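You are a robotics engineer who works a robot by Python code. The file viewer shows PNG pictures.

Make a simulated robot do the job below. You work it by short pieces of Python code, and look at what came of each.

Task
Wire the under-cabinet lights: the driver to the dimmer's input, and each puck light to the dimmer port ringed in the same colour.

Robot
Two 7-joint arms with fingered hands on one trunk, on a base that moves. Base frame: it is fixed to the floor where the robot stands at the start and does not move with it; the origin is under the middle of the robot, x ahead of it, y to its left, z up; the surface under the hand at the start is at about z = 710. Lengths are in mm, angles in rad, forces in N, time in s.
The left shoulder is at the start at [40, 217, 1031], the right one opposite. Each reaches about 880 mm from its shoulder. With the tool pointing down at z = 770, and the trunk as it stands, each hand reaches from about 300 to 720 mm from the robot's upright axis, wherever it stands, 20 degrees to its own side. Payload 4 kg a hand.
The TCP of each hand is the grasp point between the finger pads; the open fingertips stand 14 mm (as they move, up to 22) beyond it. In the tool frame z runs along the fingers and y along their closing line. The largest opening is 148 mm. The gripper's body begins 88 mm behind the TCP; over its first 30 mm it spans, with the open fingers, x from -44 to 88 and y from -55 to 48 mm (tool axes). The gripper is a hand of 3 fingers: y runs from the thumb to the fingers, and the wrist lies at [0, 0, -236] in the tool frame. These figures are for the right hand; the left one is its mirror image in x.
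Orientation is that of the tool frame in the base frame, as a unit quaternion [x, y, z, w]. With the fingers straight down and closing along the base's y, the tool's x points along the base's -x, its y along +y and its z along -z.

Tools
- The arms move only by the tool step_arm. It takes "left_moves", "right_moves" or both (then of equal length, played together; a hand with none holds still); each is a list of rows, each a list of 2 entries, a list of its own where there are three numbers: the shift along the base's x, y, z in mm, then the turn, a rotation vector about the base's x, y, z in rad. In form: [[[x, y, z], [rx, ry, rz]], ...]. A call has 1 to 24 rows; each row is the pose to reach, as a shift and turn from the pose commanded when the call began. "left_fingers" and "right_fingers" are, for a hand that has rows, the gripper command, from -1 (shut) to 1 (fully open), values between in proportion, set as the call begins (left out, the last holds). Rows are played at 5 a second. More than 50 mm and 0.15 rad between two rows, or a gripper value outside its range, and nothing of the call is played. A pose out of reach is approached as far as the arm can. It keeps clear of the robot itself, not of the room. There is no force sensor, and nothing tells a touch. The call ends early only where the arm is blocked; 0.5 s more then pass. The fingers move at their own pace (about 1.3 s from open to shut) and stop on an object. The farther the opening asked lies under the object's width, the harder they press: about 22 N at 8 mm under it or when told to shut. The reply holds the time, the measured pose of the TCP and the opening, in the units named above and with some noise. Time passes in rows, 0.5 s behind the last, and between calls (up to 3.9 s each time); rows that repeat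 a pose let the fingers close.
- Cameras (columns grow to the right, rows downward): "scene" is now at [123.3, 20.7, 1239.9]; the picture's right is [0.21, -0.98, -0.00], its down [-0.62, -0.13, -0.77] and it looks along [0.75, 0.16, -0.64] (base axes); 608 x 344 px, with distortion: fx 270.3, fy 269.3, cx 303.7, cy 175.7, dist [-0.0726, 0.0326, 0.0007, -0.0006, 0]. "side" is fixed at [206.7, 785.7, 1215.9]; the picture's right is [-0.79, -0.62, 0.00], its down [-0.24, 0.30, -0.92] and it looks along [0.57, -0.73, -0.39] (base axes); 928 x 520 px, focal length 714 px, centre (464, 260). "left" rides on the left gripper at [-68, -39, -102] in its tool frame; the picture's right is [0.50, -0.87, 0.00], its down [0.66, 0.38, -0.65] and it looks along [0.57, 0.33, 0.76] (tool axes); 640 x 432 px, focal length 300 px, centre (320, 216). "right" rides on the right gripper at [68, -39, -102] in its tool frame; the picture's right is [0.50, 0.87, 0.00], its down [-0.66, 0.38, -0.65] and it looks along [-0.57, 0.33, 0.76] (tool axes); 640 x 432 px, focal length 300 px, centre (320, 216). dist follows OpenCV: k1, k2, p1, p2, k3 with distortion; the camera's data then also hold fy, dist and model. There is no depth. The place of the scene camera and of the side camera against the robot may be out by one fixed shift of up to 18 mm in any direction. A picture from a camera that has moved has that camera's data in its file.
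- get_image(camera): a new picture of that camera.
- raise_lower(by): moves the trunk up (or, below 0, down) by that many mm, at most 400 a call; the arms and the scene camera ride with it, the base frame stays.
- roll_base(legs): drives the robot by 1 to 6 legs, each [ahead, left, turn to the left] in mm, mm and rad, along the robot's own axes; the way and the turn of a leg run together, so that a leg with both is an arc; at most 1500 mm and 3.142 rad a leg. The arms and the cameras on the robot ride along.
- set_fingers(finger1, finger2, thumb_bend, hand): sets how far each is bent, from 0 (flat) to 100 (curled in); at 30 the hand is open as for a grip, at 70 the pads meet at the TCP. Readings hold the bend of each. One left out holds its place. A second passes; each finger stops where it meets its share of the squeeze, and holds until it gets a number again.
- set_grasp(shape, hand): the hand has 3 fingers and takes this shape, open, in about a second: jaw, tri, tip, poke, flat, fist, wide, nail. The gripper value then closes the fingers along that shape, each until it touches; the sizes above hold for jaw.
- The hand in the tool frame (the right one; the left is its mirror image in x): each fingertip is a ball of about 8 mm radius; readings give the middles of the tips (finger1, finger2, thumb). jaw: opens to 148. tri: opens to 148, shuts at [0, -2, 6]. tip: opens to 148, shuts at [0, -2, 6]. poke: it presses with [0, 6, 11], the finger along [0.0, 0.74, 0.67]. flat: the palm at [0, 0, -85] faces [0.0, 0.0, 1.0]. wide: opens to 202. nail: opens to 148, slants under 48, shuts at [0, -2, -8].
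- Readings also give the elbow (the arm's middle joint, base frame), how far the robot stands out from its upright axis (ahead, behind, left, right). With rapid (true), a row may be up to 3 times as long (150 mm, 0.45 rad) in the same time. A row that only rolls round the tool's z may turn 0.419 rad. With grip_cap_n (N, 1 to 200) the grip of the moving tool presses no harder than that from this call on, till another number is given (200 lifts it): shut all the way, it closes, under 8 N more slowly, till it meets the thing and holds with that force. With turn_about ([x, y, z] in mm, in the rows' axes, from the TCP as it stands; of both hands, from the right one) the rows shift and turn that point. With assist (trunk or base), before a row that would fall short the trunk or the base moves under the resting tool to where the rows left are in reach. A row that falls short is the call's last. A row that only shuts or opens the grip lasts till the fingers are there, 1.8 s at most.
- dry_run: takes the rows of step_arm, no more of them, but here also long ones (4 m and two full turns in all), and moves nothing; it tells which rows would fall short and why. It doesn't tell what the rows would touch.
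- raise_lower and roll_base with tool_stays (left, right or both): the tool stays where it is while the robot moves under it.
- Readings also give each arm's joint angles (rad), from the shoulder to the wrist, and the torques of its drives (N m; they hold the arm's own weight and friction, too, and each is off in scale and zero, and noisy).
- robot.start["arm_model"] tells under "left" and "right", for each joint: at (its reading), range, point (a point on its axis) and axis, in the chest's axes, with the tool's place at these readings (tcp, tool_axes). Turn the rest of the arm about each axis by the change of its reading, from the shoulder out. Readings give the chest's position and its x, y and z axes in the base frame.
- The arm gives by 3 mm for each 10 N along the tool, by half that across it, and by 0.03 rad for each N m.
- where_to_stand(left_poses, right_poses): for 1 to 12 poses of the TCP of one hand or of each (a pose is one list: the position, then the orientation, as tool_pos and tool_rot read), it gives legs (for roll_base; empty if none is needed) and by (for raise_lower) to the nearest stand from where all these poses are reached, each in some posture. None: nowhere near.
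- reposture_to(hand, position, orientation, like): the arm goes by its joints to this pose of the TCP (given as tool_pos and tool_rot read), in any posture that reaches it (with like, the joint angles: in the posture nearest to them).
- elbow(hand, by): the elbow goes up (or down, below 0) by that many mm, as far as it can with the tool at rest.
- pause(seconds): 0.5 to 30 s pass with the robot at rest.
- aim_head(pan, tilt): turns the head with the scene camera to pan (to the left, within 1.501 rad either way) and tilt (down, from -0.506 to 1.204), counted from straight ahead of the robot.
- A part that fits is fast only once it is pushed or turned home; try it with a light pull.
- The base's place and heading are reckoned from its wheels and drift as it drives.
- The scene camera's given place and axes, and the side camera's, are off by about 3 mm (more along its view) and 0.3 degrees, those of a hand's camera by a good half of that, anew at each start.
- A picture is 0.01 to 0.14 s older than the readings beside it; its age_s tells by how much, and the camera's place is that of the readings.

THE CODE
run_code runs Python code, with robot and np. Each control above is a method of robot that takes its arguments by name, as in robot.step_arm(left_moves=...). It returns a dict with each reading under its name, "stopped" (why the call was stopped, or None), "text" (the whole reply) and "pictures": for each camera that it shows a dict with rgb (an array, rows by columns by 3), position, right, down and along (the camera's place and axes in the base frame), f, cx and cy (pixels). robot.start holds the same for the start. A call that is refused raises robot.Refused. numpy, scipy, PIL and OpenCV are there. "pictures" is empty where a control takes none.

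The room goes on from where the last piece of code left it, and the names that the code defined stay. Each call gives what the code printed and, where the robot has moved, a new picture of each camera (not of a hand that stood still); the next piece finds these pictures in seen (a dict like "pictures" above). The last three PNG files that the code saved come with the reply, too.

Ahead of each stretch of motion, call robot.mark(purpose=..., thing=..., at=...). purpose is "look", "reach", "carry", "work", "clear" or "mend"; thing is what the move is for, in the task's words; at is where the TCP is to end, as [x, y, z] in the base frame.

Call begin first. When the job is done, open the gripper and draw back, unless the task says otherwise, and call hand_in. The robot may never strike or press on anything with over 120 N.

Request:
begin()

```text
The code runs in /workdir/runs/start0.
t: 0.0
left_tool_pos: [554.3, 213.0, 1049.6]
left_tool_rot: [0.0, 1.0, 0.0, 0.0]
left_gripper_width: 147.9
left_shape: jaw
left_bend: [30.0, 30.0, 30.0]
left_fingertips: [[-71.4, 40.8, 6.2], [70.9, 41.1, 6.5], [-0.1, -82.4, 5.9]]
left_joint angles: [2.19, 0.476, -1.883, 1.178, -1.848, 2.21, -1.688]
left_joint torques: [17.54, -3.58, 4.7, -3.49, -0.2, -0.11, 0.02]
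left_elbow: [316.6, 358.5, 1218.5]
right_tool_pos: [491.2, -139.7, 1004.1]
right_tool_rot: [0.0, 1.0, 0.001, -0.001]
right_gripper_width: 148.0
right_shape: jaw
right_bend: [30.0, 30.0, 30.0]
right_fingertips: [[71.0, 41.1, 6.7], [-70.9, 40.9, 6.8], [0.1, -82.1, 5.9]]
right_joint angles: [1.988, 0.51, -1.524, 1.58, -2.026, 2.278, 1.868]
right_joint torques: [16.11, -1.49, 8.05, -1.2, 0.19, 0.18, -0.12]
right_elbow: [343.2, -369.1, 1167.0]
trunk travel left (down, up): [-200.0, 306.0]
robot x, y, heading: [-4.1, 0.9, -0.002]
stands out: [649.0, 276.0, 436.0, 436.0]
chest position: [5.7, -0.5, 1030.4]
chest axes: [[1.0, 0.0, -0.0049], [0.0, 1.0, -0.0001], [0.0049, 0.0001, 1.0]]
head pan, tilt: [0.208, 0.686]
at 0 s; pictures: scene, right, left, side
```

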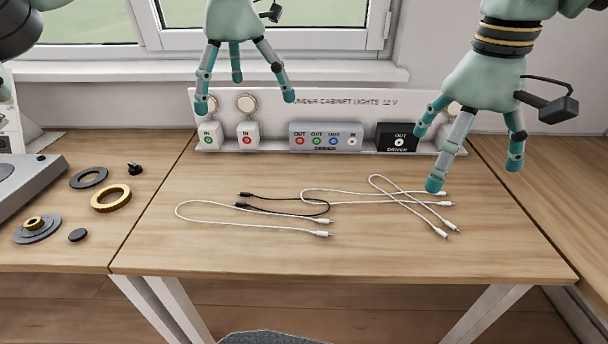

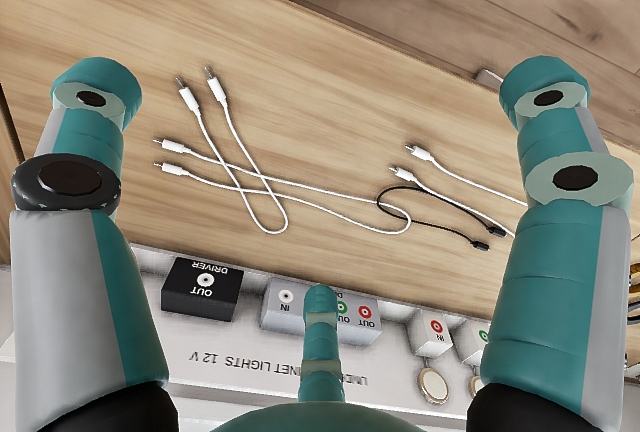

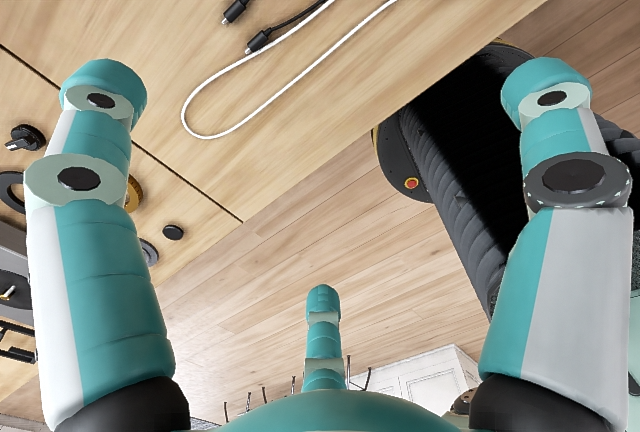

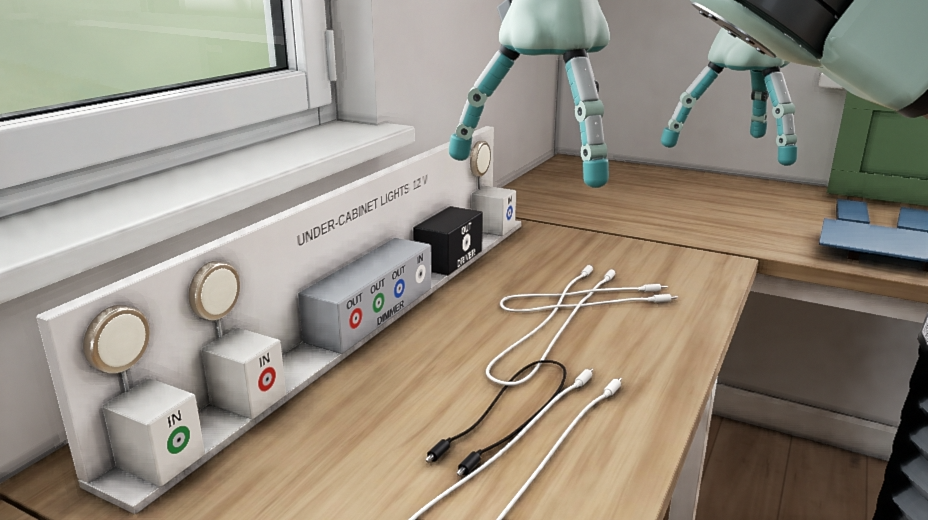

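```python
import numpy as np, cv2, json
from PIL import Image
S=robot.start
print(S.keys())
for k,v in S['pictures'].items():
    print(k,{a:(b if a!='rgb' else b.shape) for a,b in v.items()})
print(json.dumps(S['arm_model']))
def crop(p,box,sc,name):
    im=p['rgb'] if isinstance(p,dict) else p
    x0,y0,x1,y1=box
    c=cv2.resize(np.ascontiguousarray(im[y0:y1,x0:x1]),None,fx=sc,fy=sc,interpolation=cv2.INTER_CUBIC)
    Image.fromarray(c).save(name)
P0=S['pictures']
crop(P0['scene'],(160,70,490,260),4,'a.png')
crop(P0['side'],(380,120,720,520),3,'b.png')
crop(P0['right'],(130,40,530,410),3,'c.png')
```

```text
dict_keys(['stopped', 'text', 't', 'left_tool_pos', 'left_tool_rot', 'left_gripper_width', 'left_shape', 'left_bend', 'left_fingertips', 'left_joint angles', 'left_joint torques', 'left_elbow', 'right_tool_pos', 'right_tool_rot', 'right_gripper_width', 'right_shape', 'right_bend', 'right_fingertips', 'right_joint angles', 'right_joint torques', 'right_elbow', 'trunk travel left (down, up)', 'robot x, y, heading', 'stands out', 'chest position', 'chest axes', 'head pan, tilt', 'pictures', 'arm_model'])
scene {'position': array([ 123.3,   20.7, 1239.9]), 'right': array([ 2.065e-01, -9.785e-01, -9.000e-04]), 'down': array([-0.6232, -0.1308, -0.7711]), 'along': array([ 0.7543,  0.1598, -0.6368]), 'f': 270.3, 'cx': 303.7, 'cy': 175.7, 'fy': 269.3, 'dist': array([-0.0726,  0.0326,  0.0007, -0.0006,  0.    ]), 'model': 'radial', 'age_s': 0.089, 'rgb': (344, 608, 3)}
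right {'position': array([ 422.1, -179.1, 1108.1]), 'right': array([-5.007e-01,  8.656e-01, -4.000e-04]), 'down': array([0.6545, 0.3789, 0.6543]), 'along': array([ 0.5666,  0.3274, -0.7563]), 'f': 300.0, 'cx': 320.0, 'cy': 216.0, 'age_s': 0.1, 'rgb': (432, 640, 3)}
left {'position': array([ 622.1,  175.2, 1153.6]), 'right': array([-4.993e-01, -8.664e-01,  1.000e-04]), 'down': array([-0.6554,  0.3777,  0.654 ]), 'along': array([-0.5667,  0.3265, -0.7564]), 'f': 300.0, 'cx': 320.0, 'cy': 216.0, 'age_s': 0.085, 'rgb': (432, 640, 3)}
side {'position': array([ 206.7,  785.7, 1215.9]), 'right': array([-0.7864, -0.6177,  0.    ]), 'down': array([-0.2384,  0.3035, -0.9225]), 'along': array([ 0.5698, -0.7255, -0.3859]), 'f': 713.9, 'cx': 464.0, 'cy': 260.0, 'age_s': 0.094, 'rgb': (520, 928, 3)}
{"left": {"at": [2.19091, 0.47613, -1.88356, 1.17775, -1.849, 2.21028, -1.68721], "range": [[-1.15192, 2.96706], [-0.40143, 2.56563], [-2.56563, 2.56563], [0.03491, 2.51327], [-2.86234, 2.86234], [-2.86234, 2.86234], [-3.00197, 3.00197]], "point": [[35.0, 146.3, 1.0], [35.0, 216.4, 1.0], [114.0, 266.6, 58.0], [314.3, 358.4, 191.1], [396.5, 327.0, 223.7], [541.8, 212.6, 262.3], [542.3, 212.6, 207.3]], "axis": [[0.0, -1.0, -0.0001], [-0.5851, -0.0001, 0.811], [-0.7208, -0.4583, -0.5201], [0.4423, 0.2736, -0.8541], [-0.769, 0.6057, -0.2043], [-0.1056, 0.86, 0.4992], [-0.009, 0.0, 1.0]], "slides": [false, false, false, false, false, false, false], "tcp": [543.9, 212.6, 26.6], "tool_axes": [[-1.0, -0.0006, -0.009], [-0.0006, 1.0, 0.0], [0.009, 0.0, -1.0]]}, "right": {"at": [1.98845, 0.50999, -1.52367, 1.57865, -2.02563, 2.27696, 1.8675], "range": [[-1.15192, 2.96706], [-0.40143, 2.56563], [-2.56563, 2.56563], [0.03491, 2.51327], [-2.86234, 2.86234], [-2.86234, 2.86234], [-3.00197, 3.00197]], "point":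 [[35.0, -146.6, 1.0], [35.0, -216.7, 1.0], [122.2, -270.2, 40.2], [338.5, -368.8, 138.9], [399.8, -305.4, 171.1], [479.0, -140.0, 216.5], [479.5, -140.0, 161.5]], "axis": [[0.0, -1.0, -0.0001], [0.41, 0.0001, -0.9121], [0.796, -0.4882, 0.3578], [-0.4305, -0.0412, 0.9016], [0.4191, 0.8756, 0.2402], [-0.2485, 0.828, -0.5026], [0.0092, -0.0002, -1.0]], "slides": [false, false, false, false, false, false, false], "tcp": [481.1, -140.1, -19.2], "tool_axes": [[-1.0, 0.0, -0.0092], [0.0, 1.0, -0.0002], [0.0092, -0.0002, -1.0]]}}
at 0 s; pictures: a.png, b.png, c.png
```

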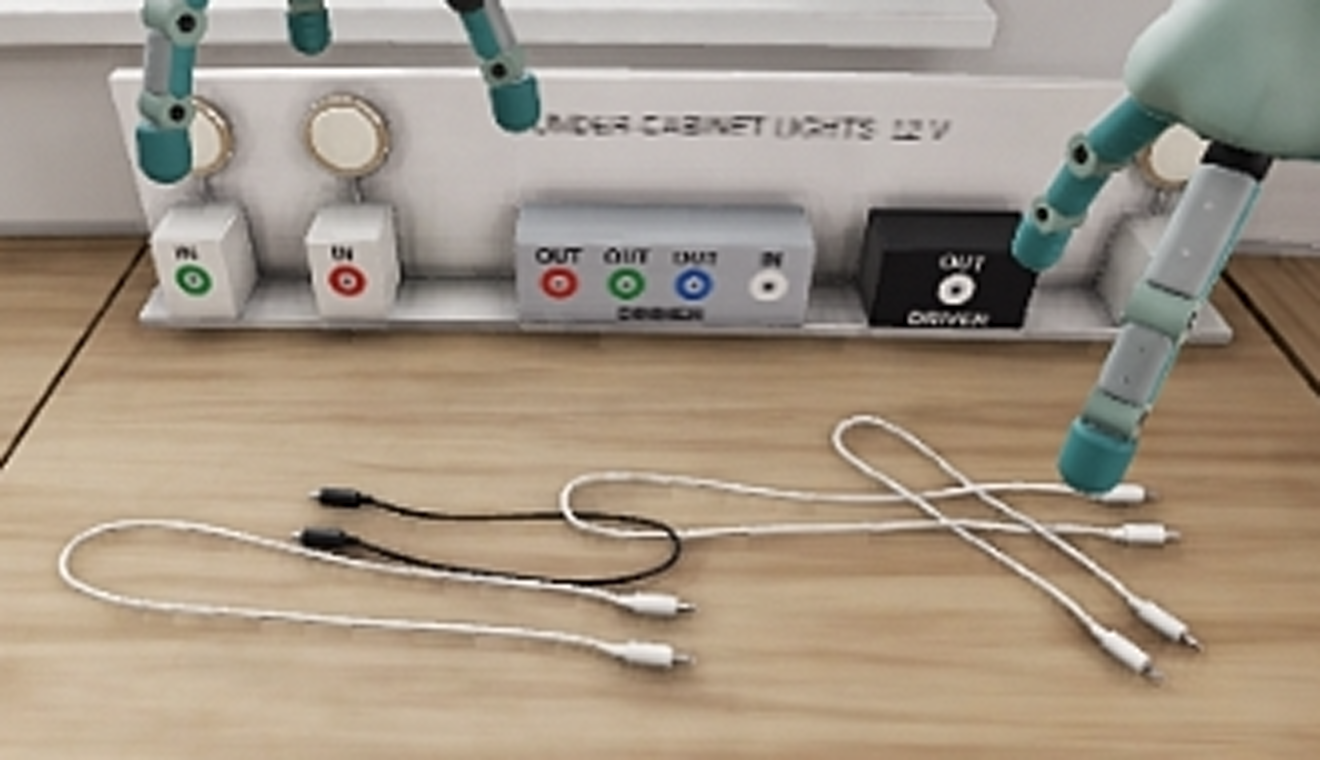

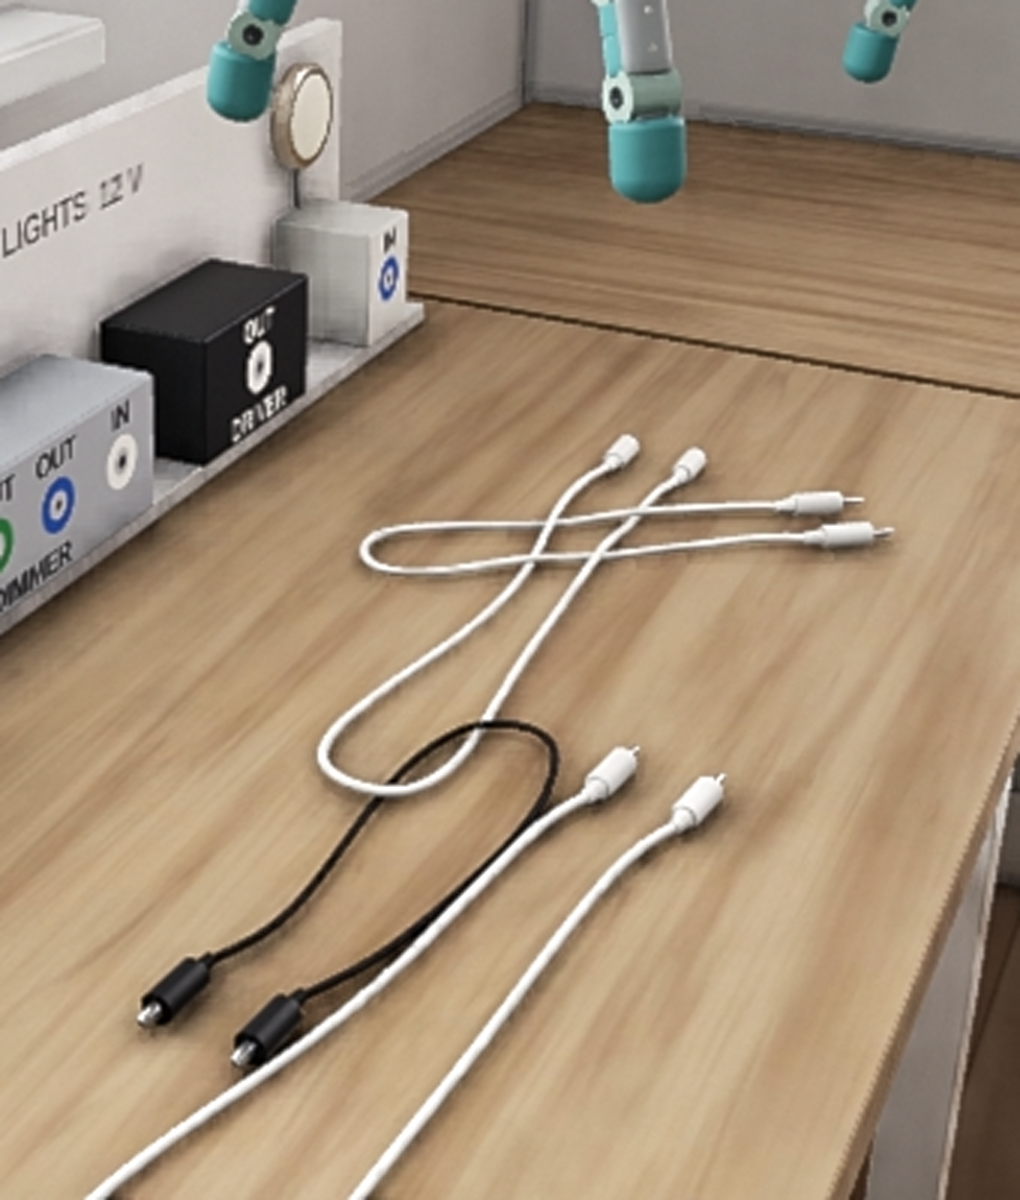

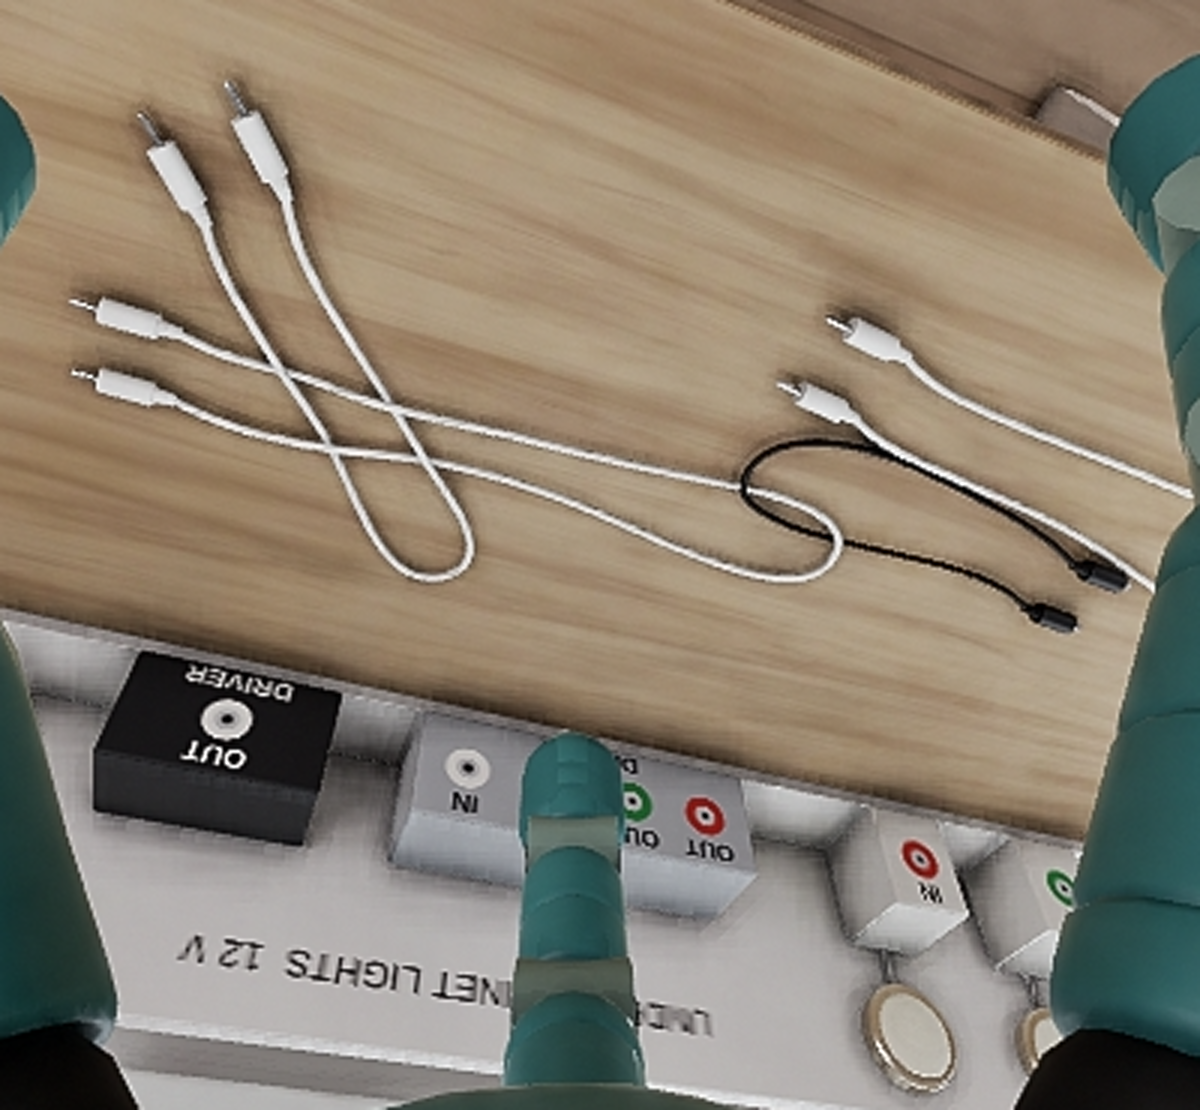

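```python
from scipy.spatial.transform import Rotation as Rot
from scipy.optimize import least_squares
def Rcam(p): 
    M=np.array([p['right'],p['down'],p['along']],float)
    U,_,Vt=np.linalg.svd(M); return U@Vt
def Kc(p): return np.array([[p['f'],0,p['cx']],[0,p.get('fy',p['f']),p['cy']],[0,0,1.]])
def proj(p,X):
    X=np.atleast_2d(np.array(X,float)); Xc=(X-p['position'])@Rcam(p).T
    d=np.array(p.get('dist',np.zeros(5)),float)
    uv,_=cv2.projectPoints(Xc,np.zeros(3),np.zeros(3),Kc(p),d)
    return uv.reshape(-1,2).squeeze()
def ray(p,uv):
    d=np.array(p.get('dist',np.zeros(5)),float)
    n=cv2.undistortPoints(np.array(uv,float).reshape(1,1,2),Kc(p),d).ravel()
    v=Rcam(p).T@np.array([n[0],n[1],1]); return np.array(p['position'],float),v/np.linalg.norm(v)
def onz(p,uv,z):
    o,v=ray(p,uv); return o+v*(z-o[2])/v[2]
def tri(obs):
    A=np.zeros((3,3));b=np.zeros(3)
    for p,uv in obs:
        o,v=ray(p,uv); M=np.eye(3)-np.outer(v,v);A+=M;b+=M@o
    X=np.linalg.solve(A,b)
    return X,[np.round(proj(p,X)-np.array(uv),1) for p,uv in obs]
def avg(cam,n=5):
    ps=[]
    for i in range(n):
        r=robot.get_image(camera=cam); ps.append(r['pictures'][cam])
    p=dict(ps[-1]); p['rgb']=np.mean([q['rgb'].astype(float) for q in ps],0).round().astype(np.uint8)
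    for k in ['position','right','down','along']: p[k]=np.mean([q[k] for q in ps],0)
    return p
def grid(p,box,sc,name,step=10,marks=None):
    im=p['rgb']; x0,y0,x1,y1=box
    c=cv2.resize(np.ascontiguousarray(im[y0:y1,x0:x1]),None,fx=sc,fy=sc,interpolation=cv2.INTER_CUBIC)
    for x in range((x0//step+1)*step,x1,step):
        X=int((x-x0+.5)*sc); cv2.line(c,(X,0),(X,8),(255,255,0),1); cv2.putText(c,str(x),(X-12,20),0,0.35,(255,255,0),1)
    for y in range((y0//step+1)*step,y1,step):
        Y=int((y-y0+.5)*sc); cv2.line(c,(0,Y),(8,Y),(255,255,0),1); cv2.putText(c,str(y),(10,Y+4),0,0.35,(255,255,0),1)
    if marks is not None:
        for m in np.atleast_2d(marks):
            cv2.drawMarker(c,(int(round((m[0]-x0+.5)*sc-.5)),int(round((m[1]-y0+.5)*sc-.5))),(255,0,255),cv2.MARKER_CROSS,9,1)
    if name: Image.fromarray(c).save(name)
    return c
A0={c:avg(c) for c in ['scene','side','right','left']}
r=robot.get_image(camera='scene'); print(r['text'])
grid(A0['side'],(140,190,540,470),3,'a.png',20)
grid(A0['right'],(170,240,510,370),4,'b.png',20)
grid(A0['scene'],(190,115,470,160),5,'c.png',20)
```

```text
taken
at 0 s; pictures: a.png, b.png, c.png
```

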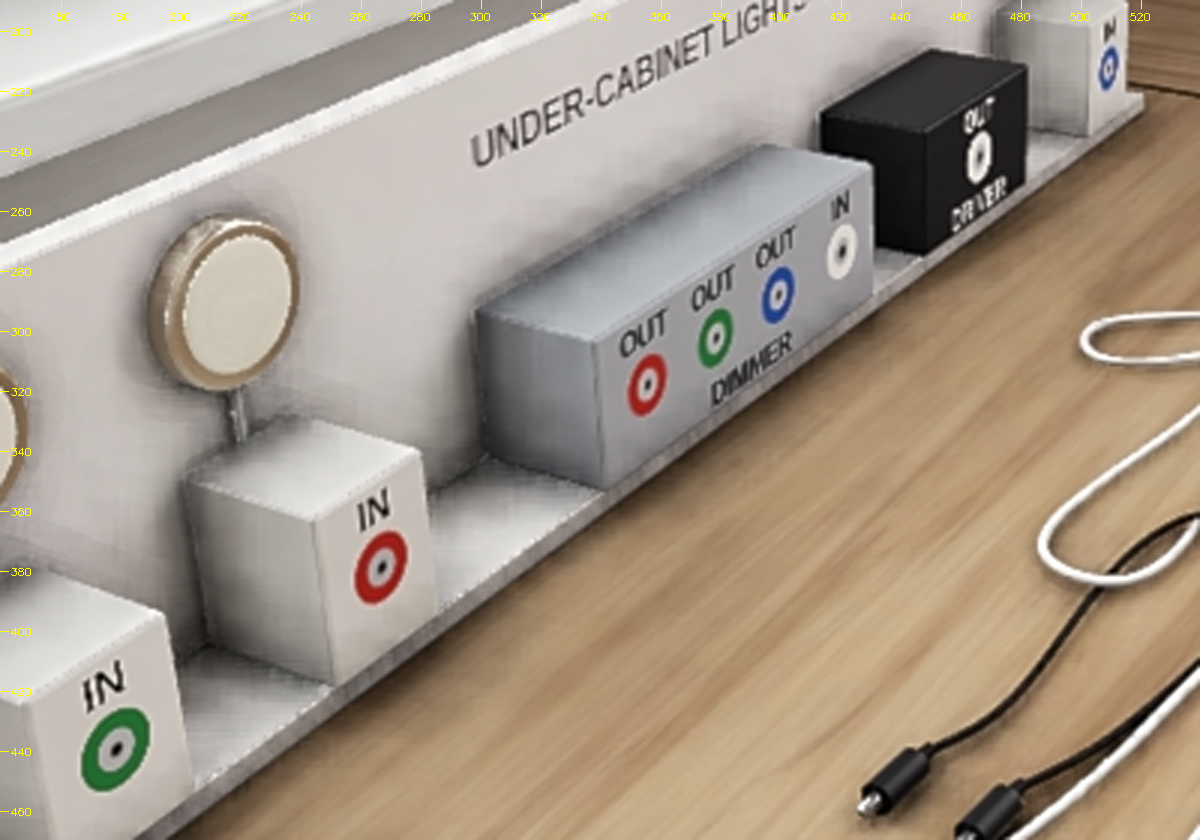

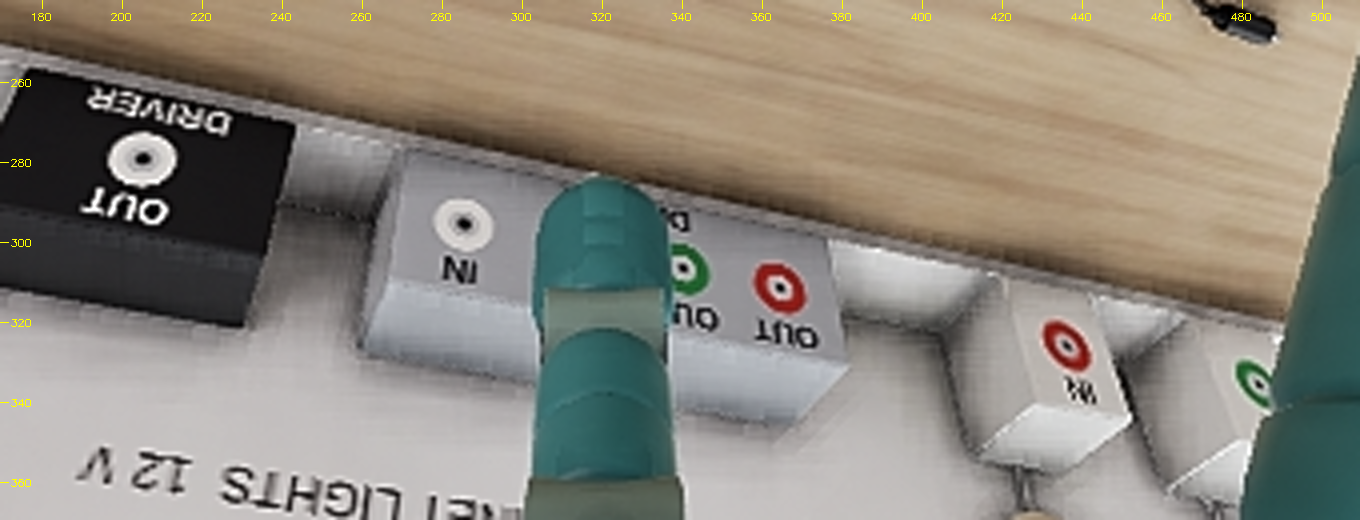

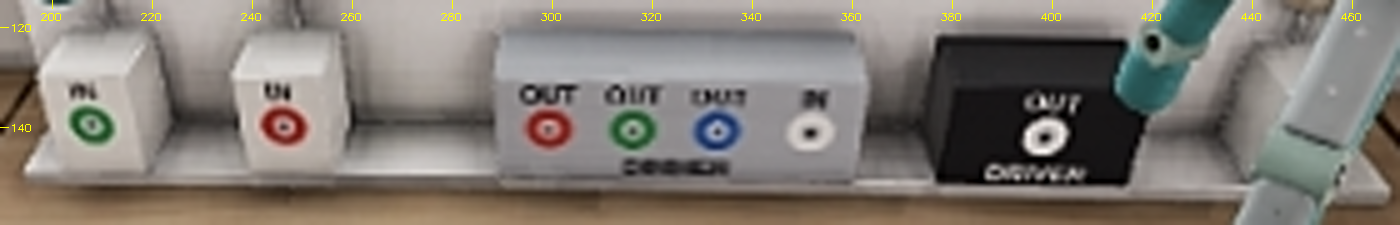

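```python
def px(box,sc,XY): return np.array([box[0]+(XY[0]+.5)/sc-.5, box[1]+(XY[1]+.5)/sc-.5])
sd={'pg':(116,749),'pr':(382,567),'dr':(647,384),'dg':(716,338),'db':(778,295),'di':(842,250),'dv':(980,157),'pb':(1108,68)}
rt={'dv':(143,159),'di':(464,223),'dg':(683,268),'dr':(780,287),'pr':(1067,345),'pg':(1259,384)}
sc_={'pg':(91,125),'pr':(283,126),'dr':(548,129),'dg':(632,130),'db':(717,131),'di':(810,133),'dv':(1045,137)}
O={}
for k in sd:
    O[k]={}
    O[k]['side']=px((140,190),3,sd[k])
    if k in rt: O[k]['right']=px((170,240),4,rt[k])
    if k in sc_: O[k]['scene']=px((190,115),5,sc_[k])
np.set_printoptions(precision=1,suppress=True,linewidth=160)
for k,o in O.items():
    if len(o)>1:
        X,res=tri([(A0[c],uv) for c,uv in o.items()]); print(k,X,res)
        if len(o)==3:
            print('     s+r',tri([(A0[c],o[c]) for c in ['side','right']])[0],' s+sc',tri([(A0[c],o[c]) for c in ['side','scene']])[0])
grid(A0['side'],(560,250,700,320),9,'a.png',10)
grid(A0['side'],(410,350,640,490),5,'b.png',10)
grid(A0['right'],(140,55,260,190),8,'c.png',10)
```

```text
pg [810.4 492.  761.9] [array([-0.3,  1.8]), array([1. , 0.9]), array([0.8, 0.1])]
     s+r [811.6 490.3 761.1]  s+sc [807.4 492.6 765. ]
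pr [833.8 363.2 762. ] [array([-0.6,  1.3]), array([1.1, 1. ]), array([1. , 0.2])]
     s+r [834.9 360.9 761.1]  s+sc [830.1 364.6 765.5]
dr [866.3 189.6 761.6] [array([-0.6,  1. ]), array([1.2, 1. ]), array([1.1, 0.2])]
     s+r [867.2 187.  760.9]  s+sc [862.  192.1 765.3]
dg [876.1 135.  761.8] [array([-0.7,  0.6]), array([1.2, 0.8]), array([1. , 0.3])]
     s+r [876.8 132.4 761. ]  s+sc [871.6 137.8 765.2]
db [882.4  83.1 764.8] [array([-0. , -0.1]), array([-0.,  0.])]
di [897.1  19.4 761.9] [array([-0.5,  0.8]), array([1.2, 0.9]), array([1.1, 0.2])]
     s+r [897.8  16.7 761.2]  s+sc [892.6  22.9 765.4]
dv [ 924.7 -133.6  762. ] [array([-0.5,  0. ]), array([1.3, 0.6]), array([0.9, 0.3])]
     s+r [ 925.4 -136.   761.1]  s+sc [ 920.7 -129.6  764.8]
at 0 s; pictures: a.png, b.png, c.png
```

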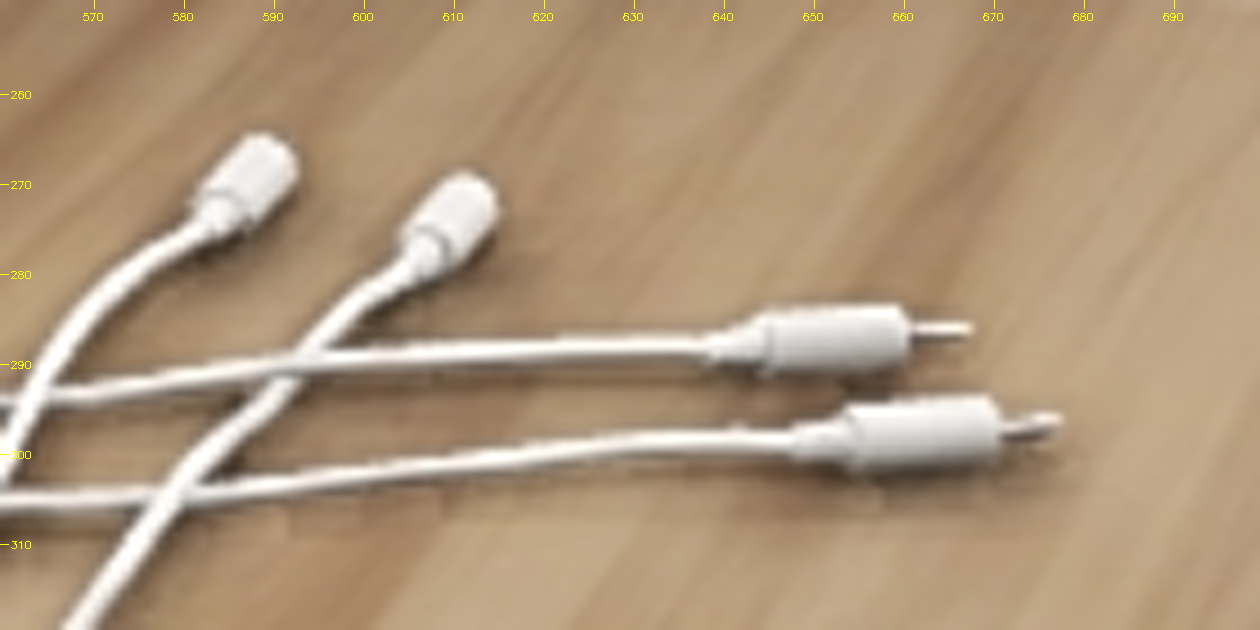

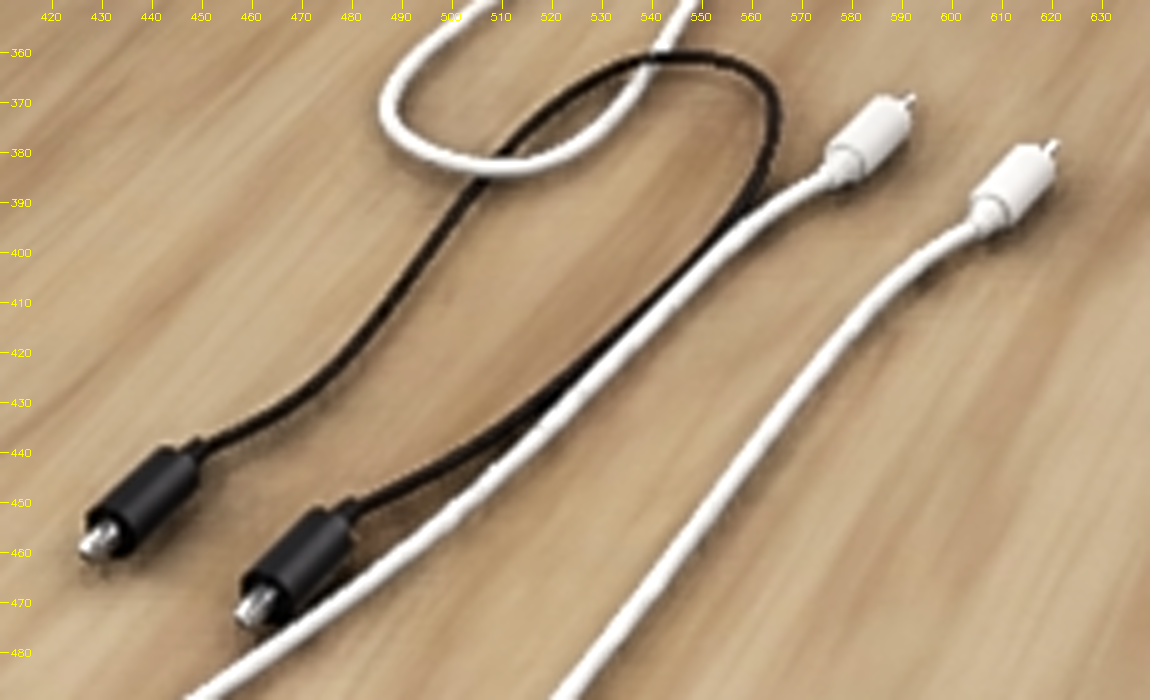

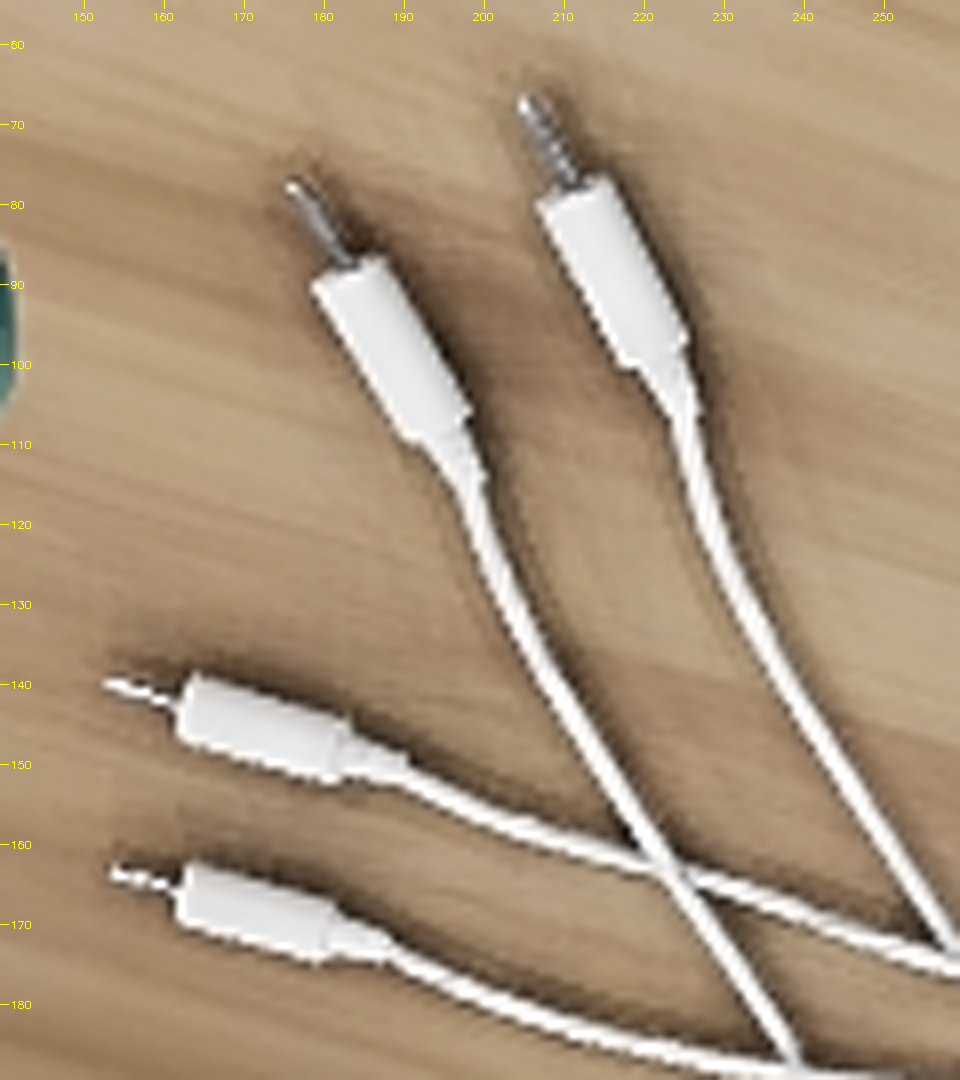

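```python
grid(A0['side'],(435,0,635,200),6,'a.png',10)
grid(A0['side'],(650,20,820,180),6,'b.png',10)
grid(A0['scene'],(400,40,590,200),6,'c.png',10)
```

```text
at 0 s; pictures: a.png, b.png, c.png
```

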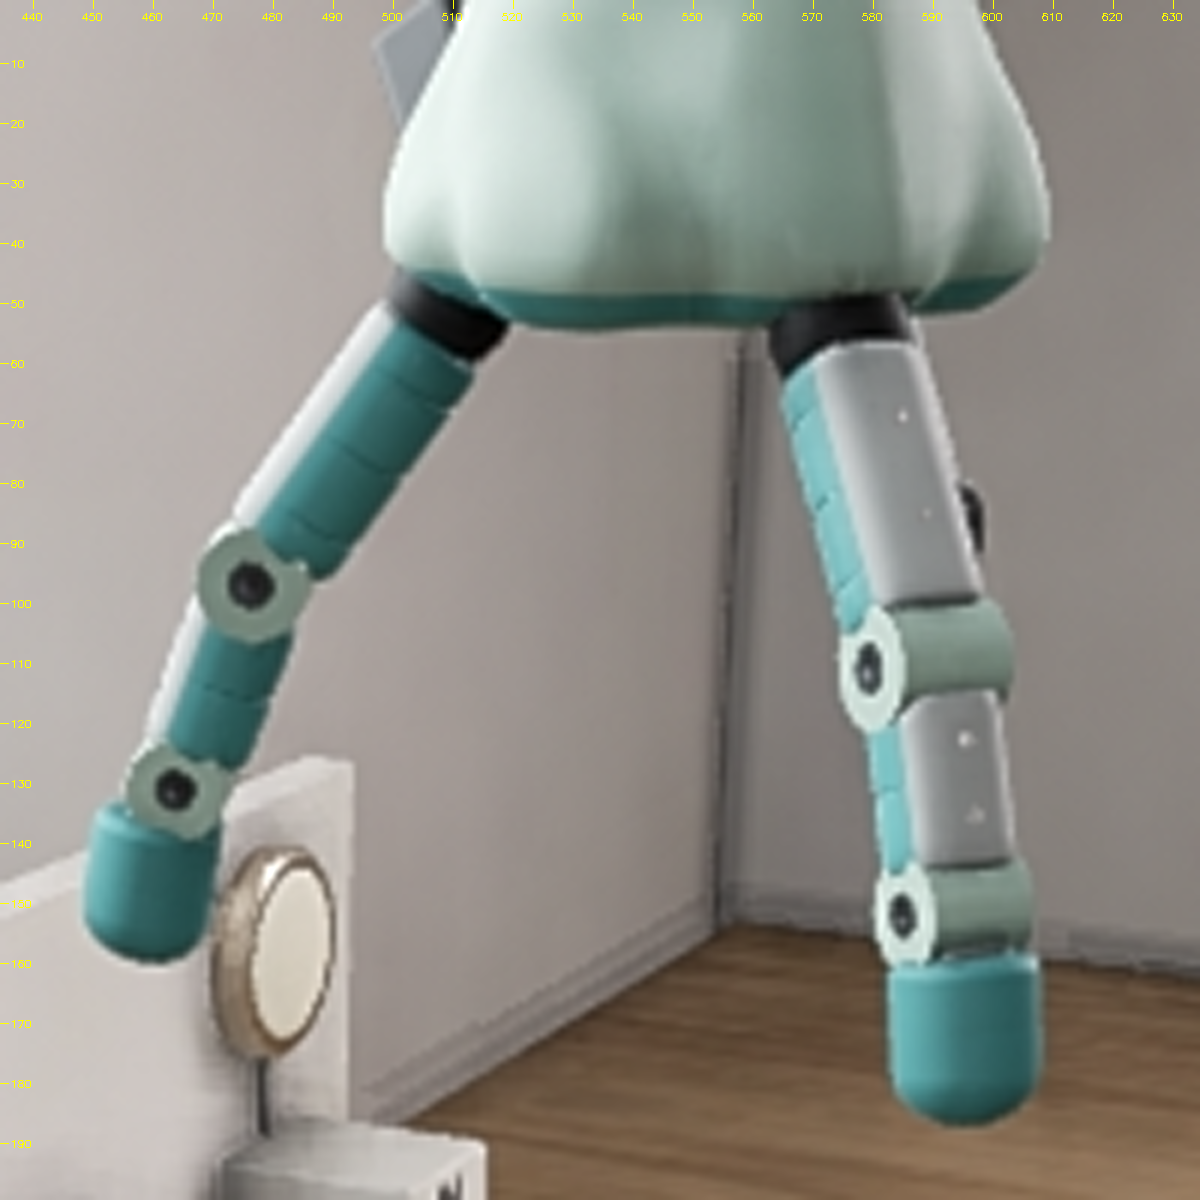

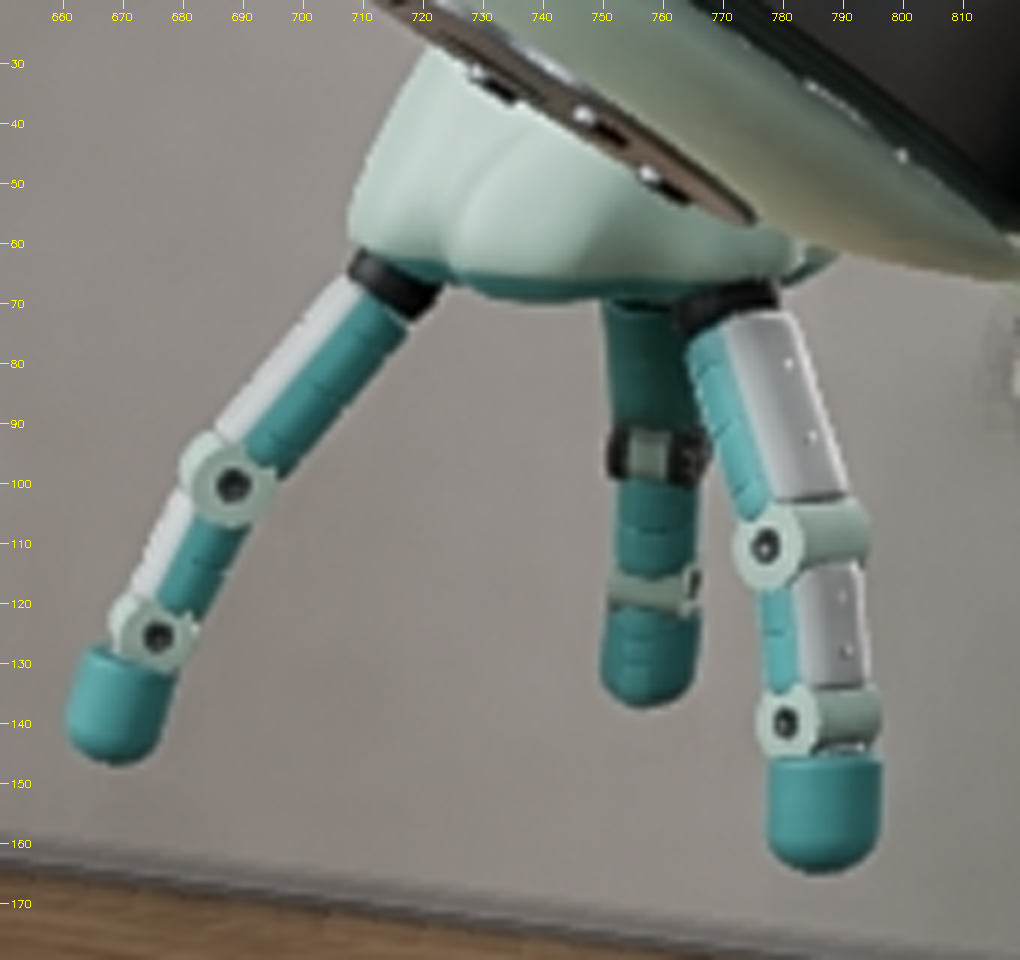

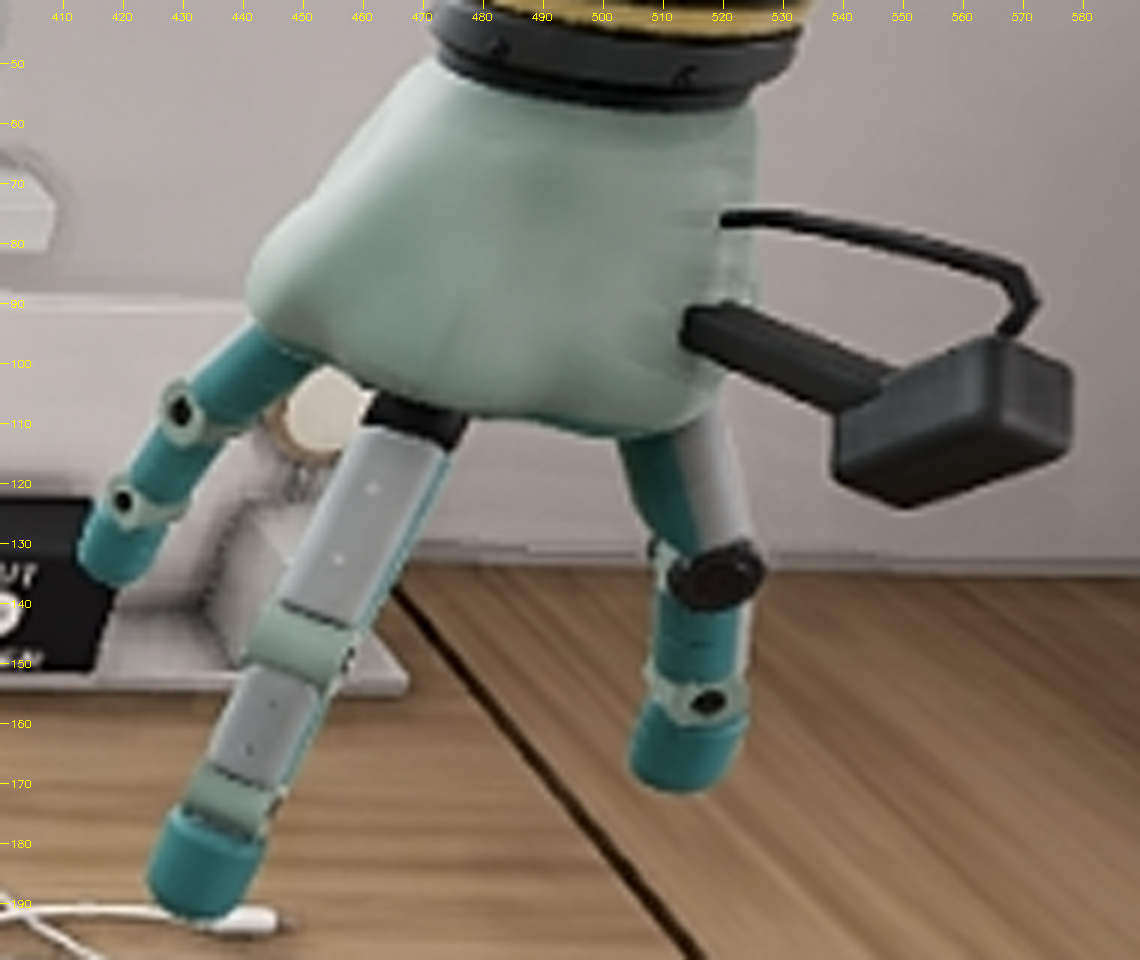

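```python
def onplane(p,uv,P,n):
    o,v=ray(p,uv); P=np.array(P,float);n=np.array(n,float); return o+v*((P-o)@n)/(v@n)
tl=np.array(S['left_tool_pos']); er=np.array([np.cos(np.pi/6),np.sin(np.pi/6),0]); nn=np.array([-er[1],er[0],0])
for nm,XY,off in [('base',(450,305),0),('mid',(251,585),9),('dist',(175,790),8),('tipbottom',(150,962),0),('tipL',(85,890),0),('tipR',(212,900),0)]:
    X=onplane(A0['side'],px((435,0),6,XY),tl+nn*off,nn)-tl
    print(nm,'r',round(X@er,1),'z',round(-X[2],1))
# panel plane
pp=np.array([[810.4,492,761.9],[833.8,363.2,762],[866.3,189.6,761.6],[876.1,135,761.8],[897.1,19.4,761.9],[924.7,-133.6,762]])
u=pp[-1]-pp[0];u[2]=0;u/=np.linalg.norm(u); N=np.array([-u[1],u[0],0]); print('u',u.round(4)*100,'N',N*100,np.degrees(np.arctan2(N[1],N[0])))
for nm,XY in [('redTL',(313,520)),('redTR',(419,450)),('redBL',(332,684)),('redBR',(438,607)),('dTL',(597,343)),('dTR',(872,163)),('dBL',(606,488)),('drTL',(925,130)),('drTR',(1027,65)),('pb',(1108,68)),('db',(778,295))]:
    X=onplane(A0['side'],px((140,190),3,XY),pp[0],N); print(nm,X,round((X-pp[0])@u,1))
X=onz(A0['side'],px((140,190),3,(187,478)),797); print('box back',(X-pp[0])@N)
X=onplane(A0['side'],(494,127),pp[0]+N*60,N); print('panel top',X)
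# plugs
bs=(560,250);bb=(410,350);br=(140,55)
for nm,a,b in [('A1tip',px(bs,9,(972,328)),px(br,8,(290,183))),('A1front',px(bs,9,(905,335)),px(br,8,(348,274))),('A1rear',px(bs,9,(762,343)),px(br,8,(437,425))),
               ('A2tip',px(bs,9,(1063,420)),px(br,8,(523,97))),('A2front',px(bs,9,(998,428)),px(br,8,(574,190))),('A2rear',px(bs,9,(850,438)),px(br,8,(655,352))),
               ('B1rear',px(bs,9,(222,210)),px(br,8,(328,935))),('B2rear',px(bs,9,(430,250)),px(br,8,(342,752)))]:
    print(nm,*tri([(A0['side'],a),(A0['right'],b)]))
# cable traces in scene crop (160,70) x4
tr={'A':[(1095,630),(1050,590),(950,522),(860,465),(836,438),(848,420),(875,420),(920,452),(980,492),(1060,545),(1135,605)],
'B':[(1095,490),(1020,487),(920,497),(800,497),(700,484),(610,476),(572,485),(565,505),(590,528),(680,535),(800,530),(950,524),(1050,528),(1115,533)],
'C':[(625,600),(570,587),(450,575),(330,553),(220,527),(140,522),(85,540),(65,570),(90,594),(160,606),(330,620),(500,632),(570,640),(615,650)],
'K':[(365,500),(420,514),(560,515),(630,519),(670,532),(678,555),(650,575),(580,583),(480,575),(400,558),(355,543)]}
TR={}
for k,v in tr.items():
    Pn=np.array([onz(A0['scene'],px((160,70),4,q),713) for q in v]); TR[k]=Pn
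    print(k,'len',np.linalg.norm(np.diff(Pn,axis=0),axis=1).sum().round(),Pn[0],Pn[-1])
```

```text
base r 39.4 z -91.8
mid r 68.3 z -50.7
dist r 80.3 z -18.4
tipbottom r 85.5 z 11.6
tipL r 96.1 z 0.1
tipR r 75.4 z 1.1
u [ 18.  -98.4   0. ] N [98.4 18.   0. ] 10.354001790596817
redTL [828.5 392.9 801. ] 100.8
redTR [839.  335.3 801.9] 159.3
redBL [828.2 394.6 728.9] 99.0
redBR [839.2 334.6 728.6] 160.0
dTL [859.7 222.  798.8] 274.4
dTR [902.8 -13.8 800.6] 514.1
dBL [859.5 223.4 726.4] 273.1
drTL [913.2 -70.9 800.1] 572.2
drTR [ 936.  -195.4  799.9] 698.8
pb [ 957.5 -313.1  761.7] 818.4
db [885.8  79.5 762.4] 419.3
box back 71.35334540486915
panel top [1025.8 -353.   914.2]
A1tip [ 609.1 -277.   715.4] [array([-0.2, -0.1]), array([ 0.1, -0.3])]
A1front [ 617.7 -265.8  715.8] [array([-0.4, -0.3]), array([ 0.1, -0.6])]
A1rear [ 636.5 -247.4  714.9] [array([0.2, 0.1]), array([-0.1,  0.2])]
A2tip [ 579.3 -249.2  715.5] [array([0.1, 0. ]), array([-0. ,  0.1])]
A2front [ 587.8 -238.6  715.7] [array([-0.3, -0.2]), array([ 0.1, -0.4])]
A2rear [ 606.9 -220.   714.7] [array([0.1, 0.1]), array([-0. ,  0.2])]
B1rear [ 745.5 -239.6  715. ] [array([0., 0.]), array([-0.,  0.])]
B2rear [ 704.5 -246.5  715.4] [array([0., 0.]), array([-0.,  0.])]
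A len 507.0 [ 614.8 -209.4  713. ] [ 641.8 -238.6  713. ]
B len 797.0 [ 751.5 -229.8  713. ] [ 708.2 -236.8  713. ]
C len 785.0 [580.4  85.8 713. ] [539.4  84.8 713. ]
K len 472.0 [634.2 281.7 713. ] [592.7 273.5 713. ]
at 0 s; pictures: none, as the robot has not moved
```

```python
for uv in [(109,268),(580,280),(197,130),(466,140)]:
    X=onz(A0['scene'],uv,709); print(uv,X,'N',round(X@N,1),'u',round(X@u,1))
print('face N',pp[0]@N,' u of ports',pp@u)
for uv in [(757,260),(668,500)]:
    X=onz(A0['side'],uv,709); print(uv,X,'N',round(X@N,1),'u',round(X@u,1))
print('column',onplane(A0['side'],(897,430),(0,0,0),(0,1,0)),onplane(A0['side'],(920,350),(0,0,0),(0,1,0)))
print('base rim',onz(A0['left'],(372,140),250),onz(A0['left'],(410,183),250))
grid(A0['right'],(205,145,295,240),12,'a.png',10)
grid(A0['side'],(535,275,615,320),14,'b.png',10)
grid(A0['right'],(365,135,525,260),8,'c.png',10)
```

```text
(109, 268) [345.3 512.4 709. ] N 431.7 u -442.0
(580, 280) [ 528.4 -503.2  709. ] N 429.4 u 589.9
(197, 130) [944.1 624.7 709. ] N 1041.0 u -444.9
(466, 140) [1087.1 -403.2  709. ] N 996.9 u 592.0
face N 885.6304022202373  u of ports [-338.3 -207.4  -30.8   24.7  142.2  297.6]
(757, 260) [ 531.2 -500.2  709. ] N 432.7 u 587.5
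(668, 500) [399.7 203.1 709. ] N 429.7 u -128.0
column [234.3   0.  753. ] [233.9   0.  851.1]
base rim [144.7 254.2 250. ] [-80.8 202.5 250. ]
at 0 s; pictures: a.png, b.png, c.png
```

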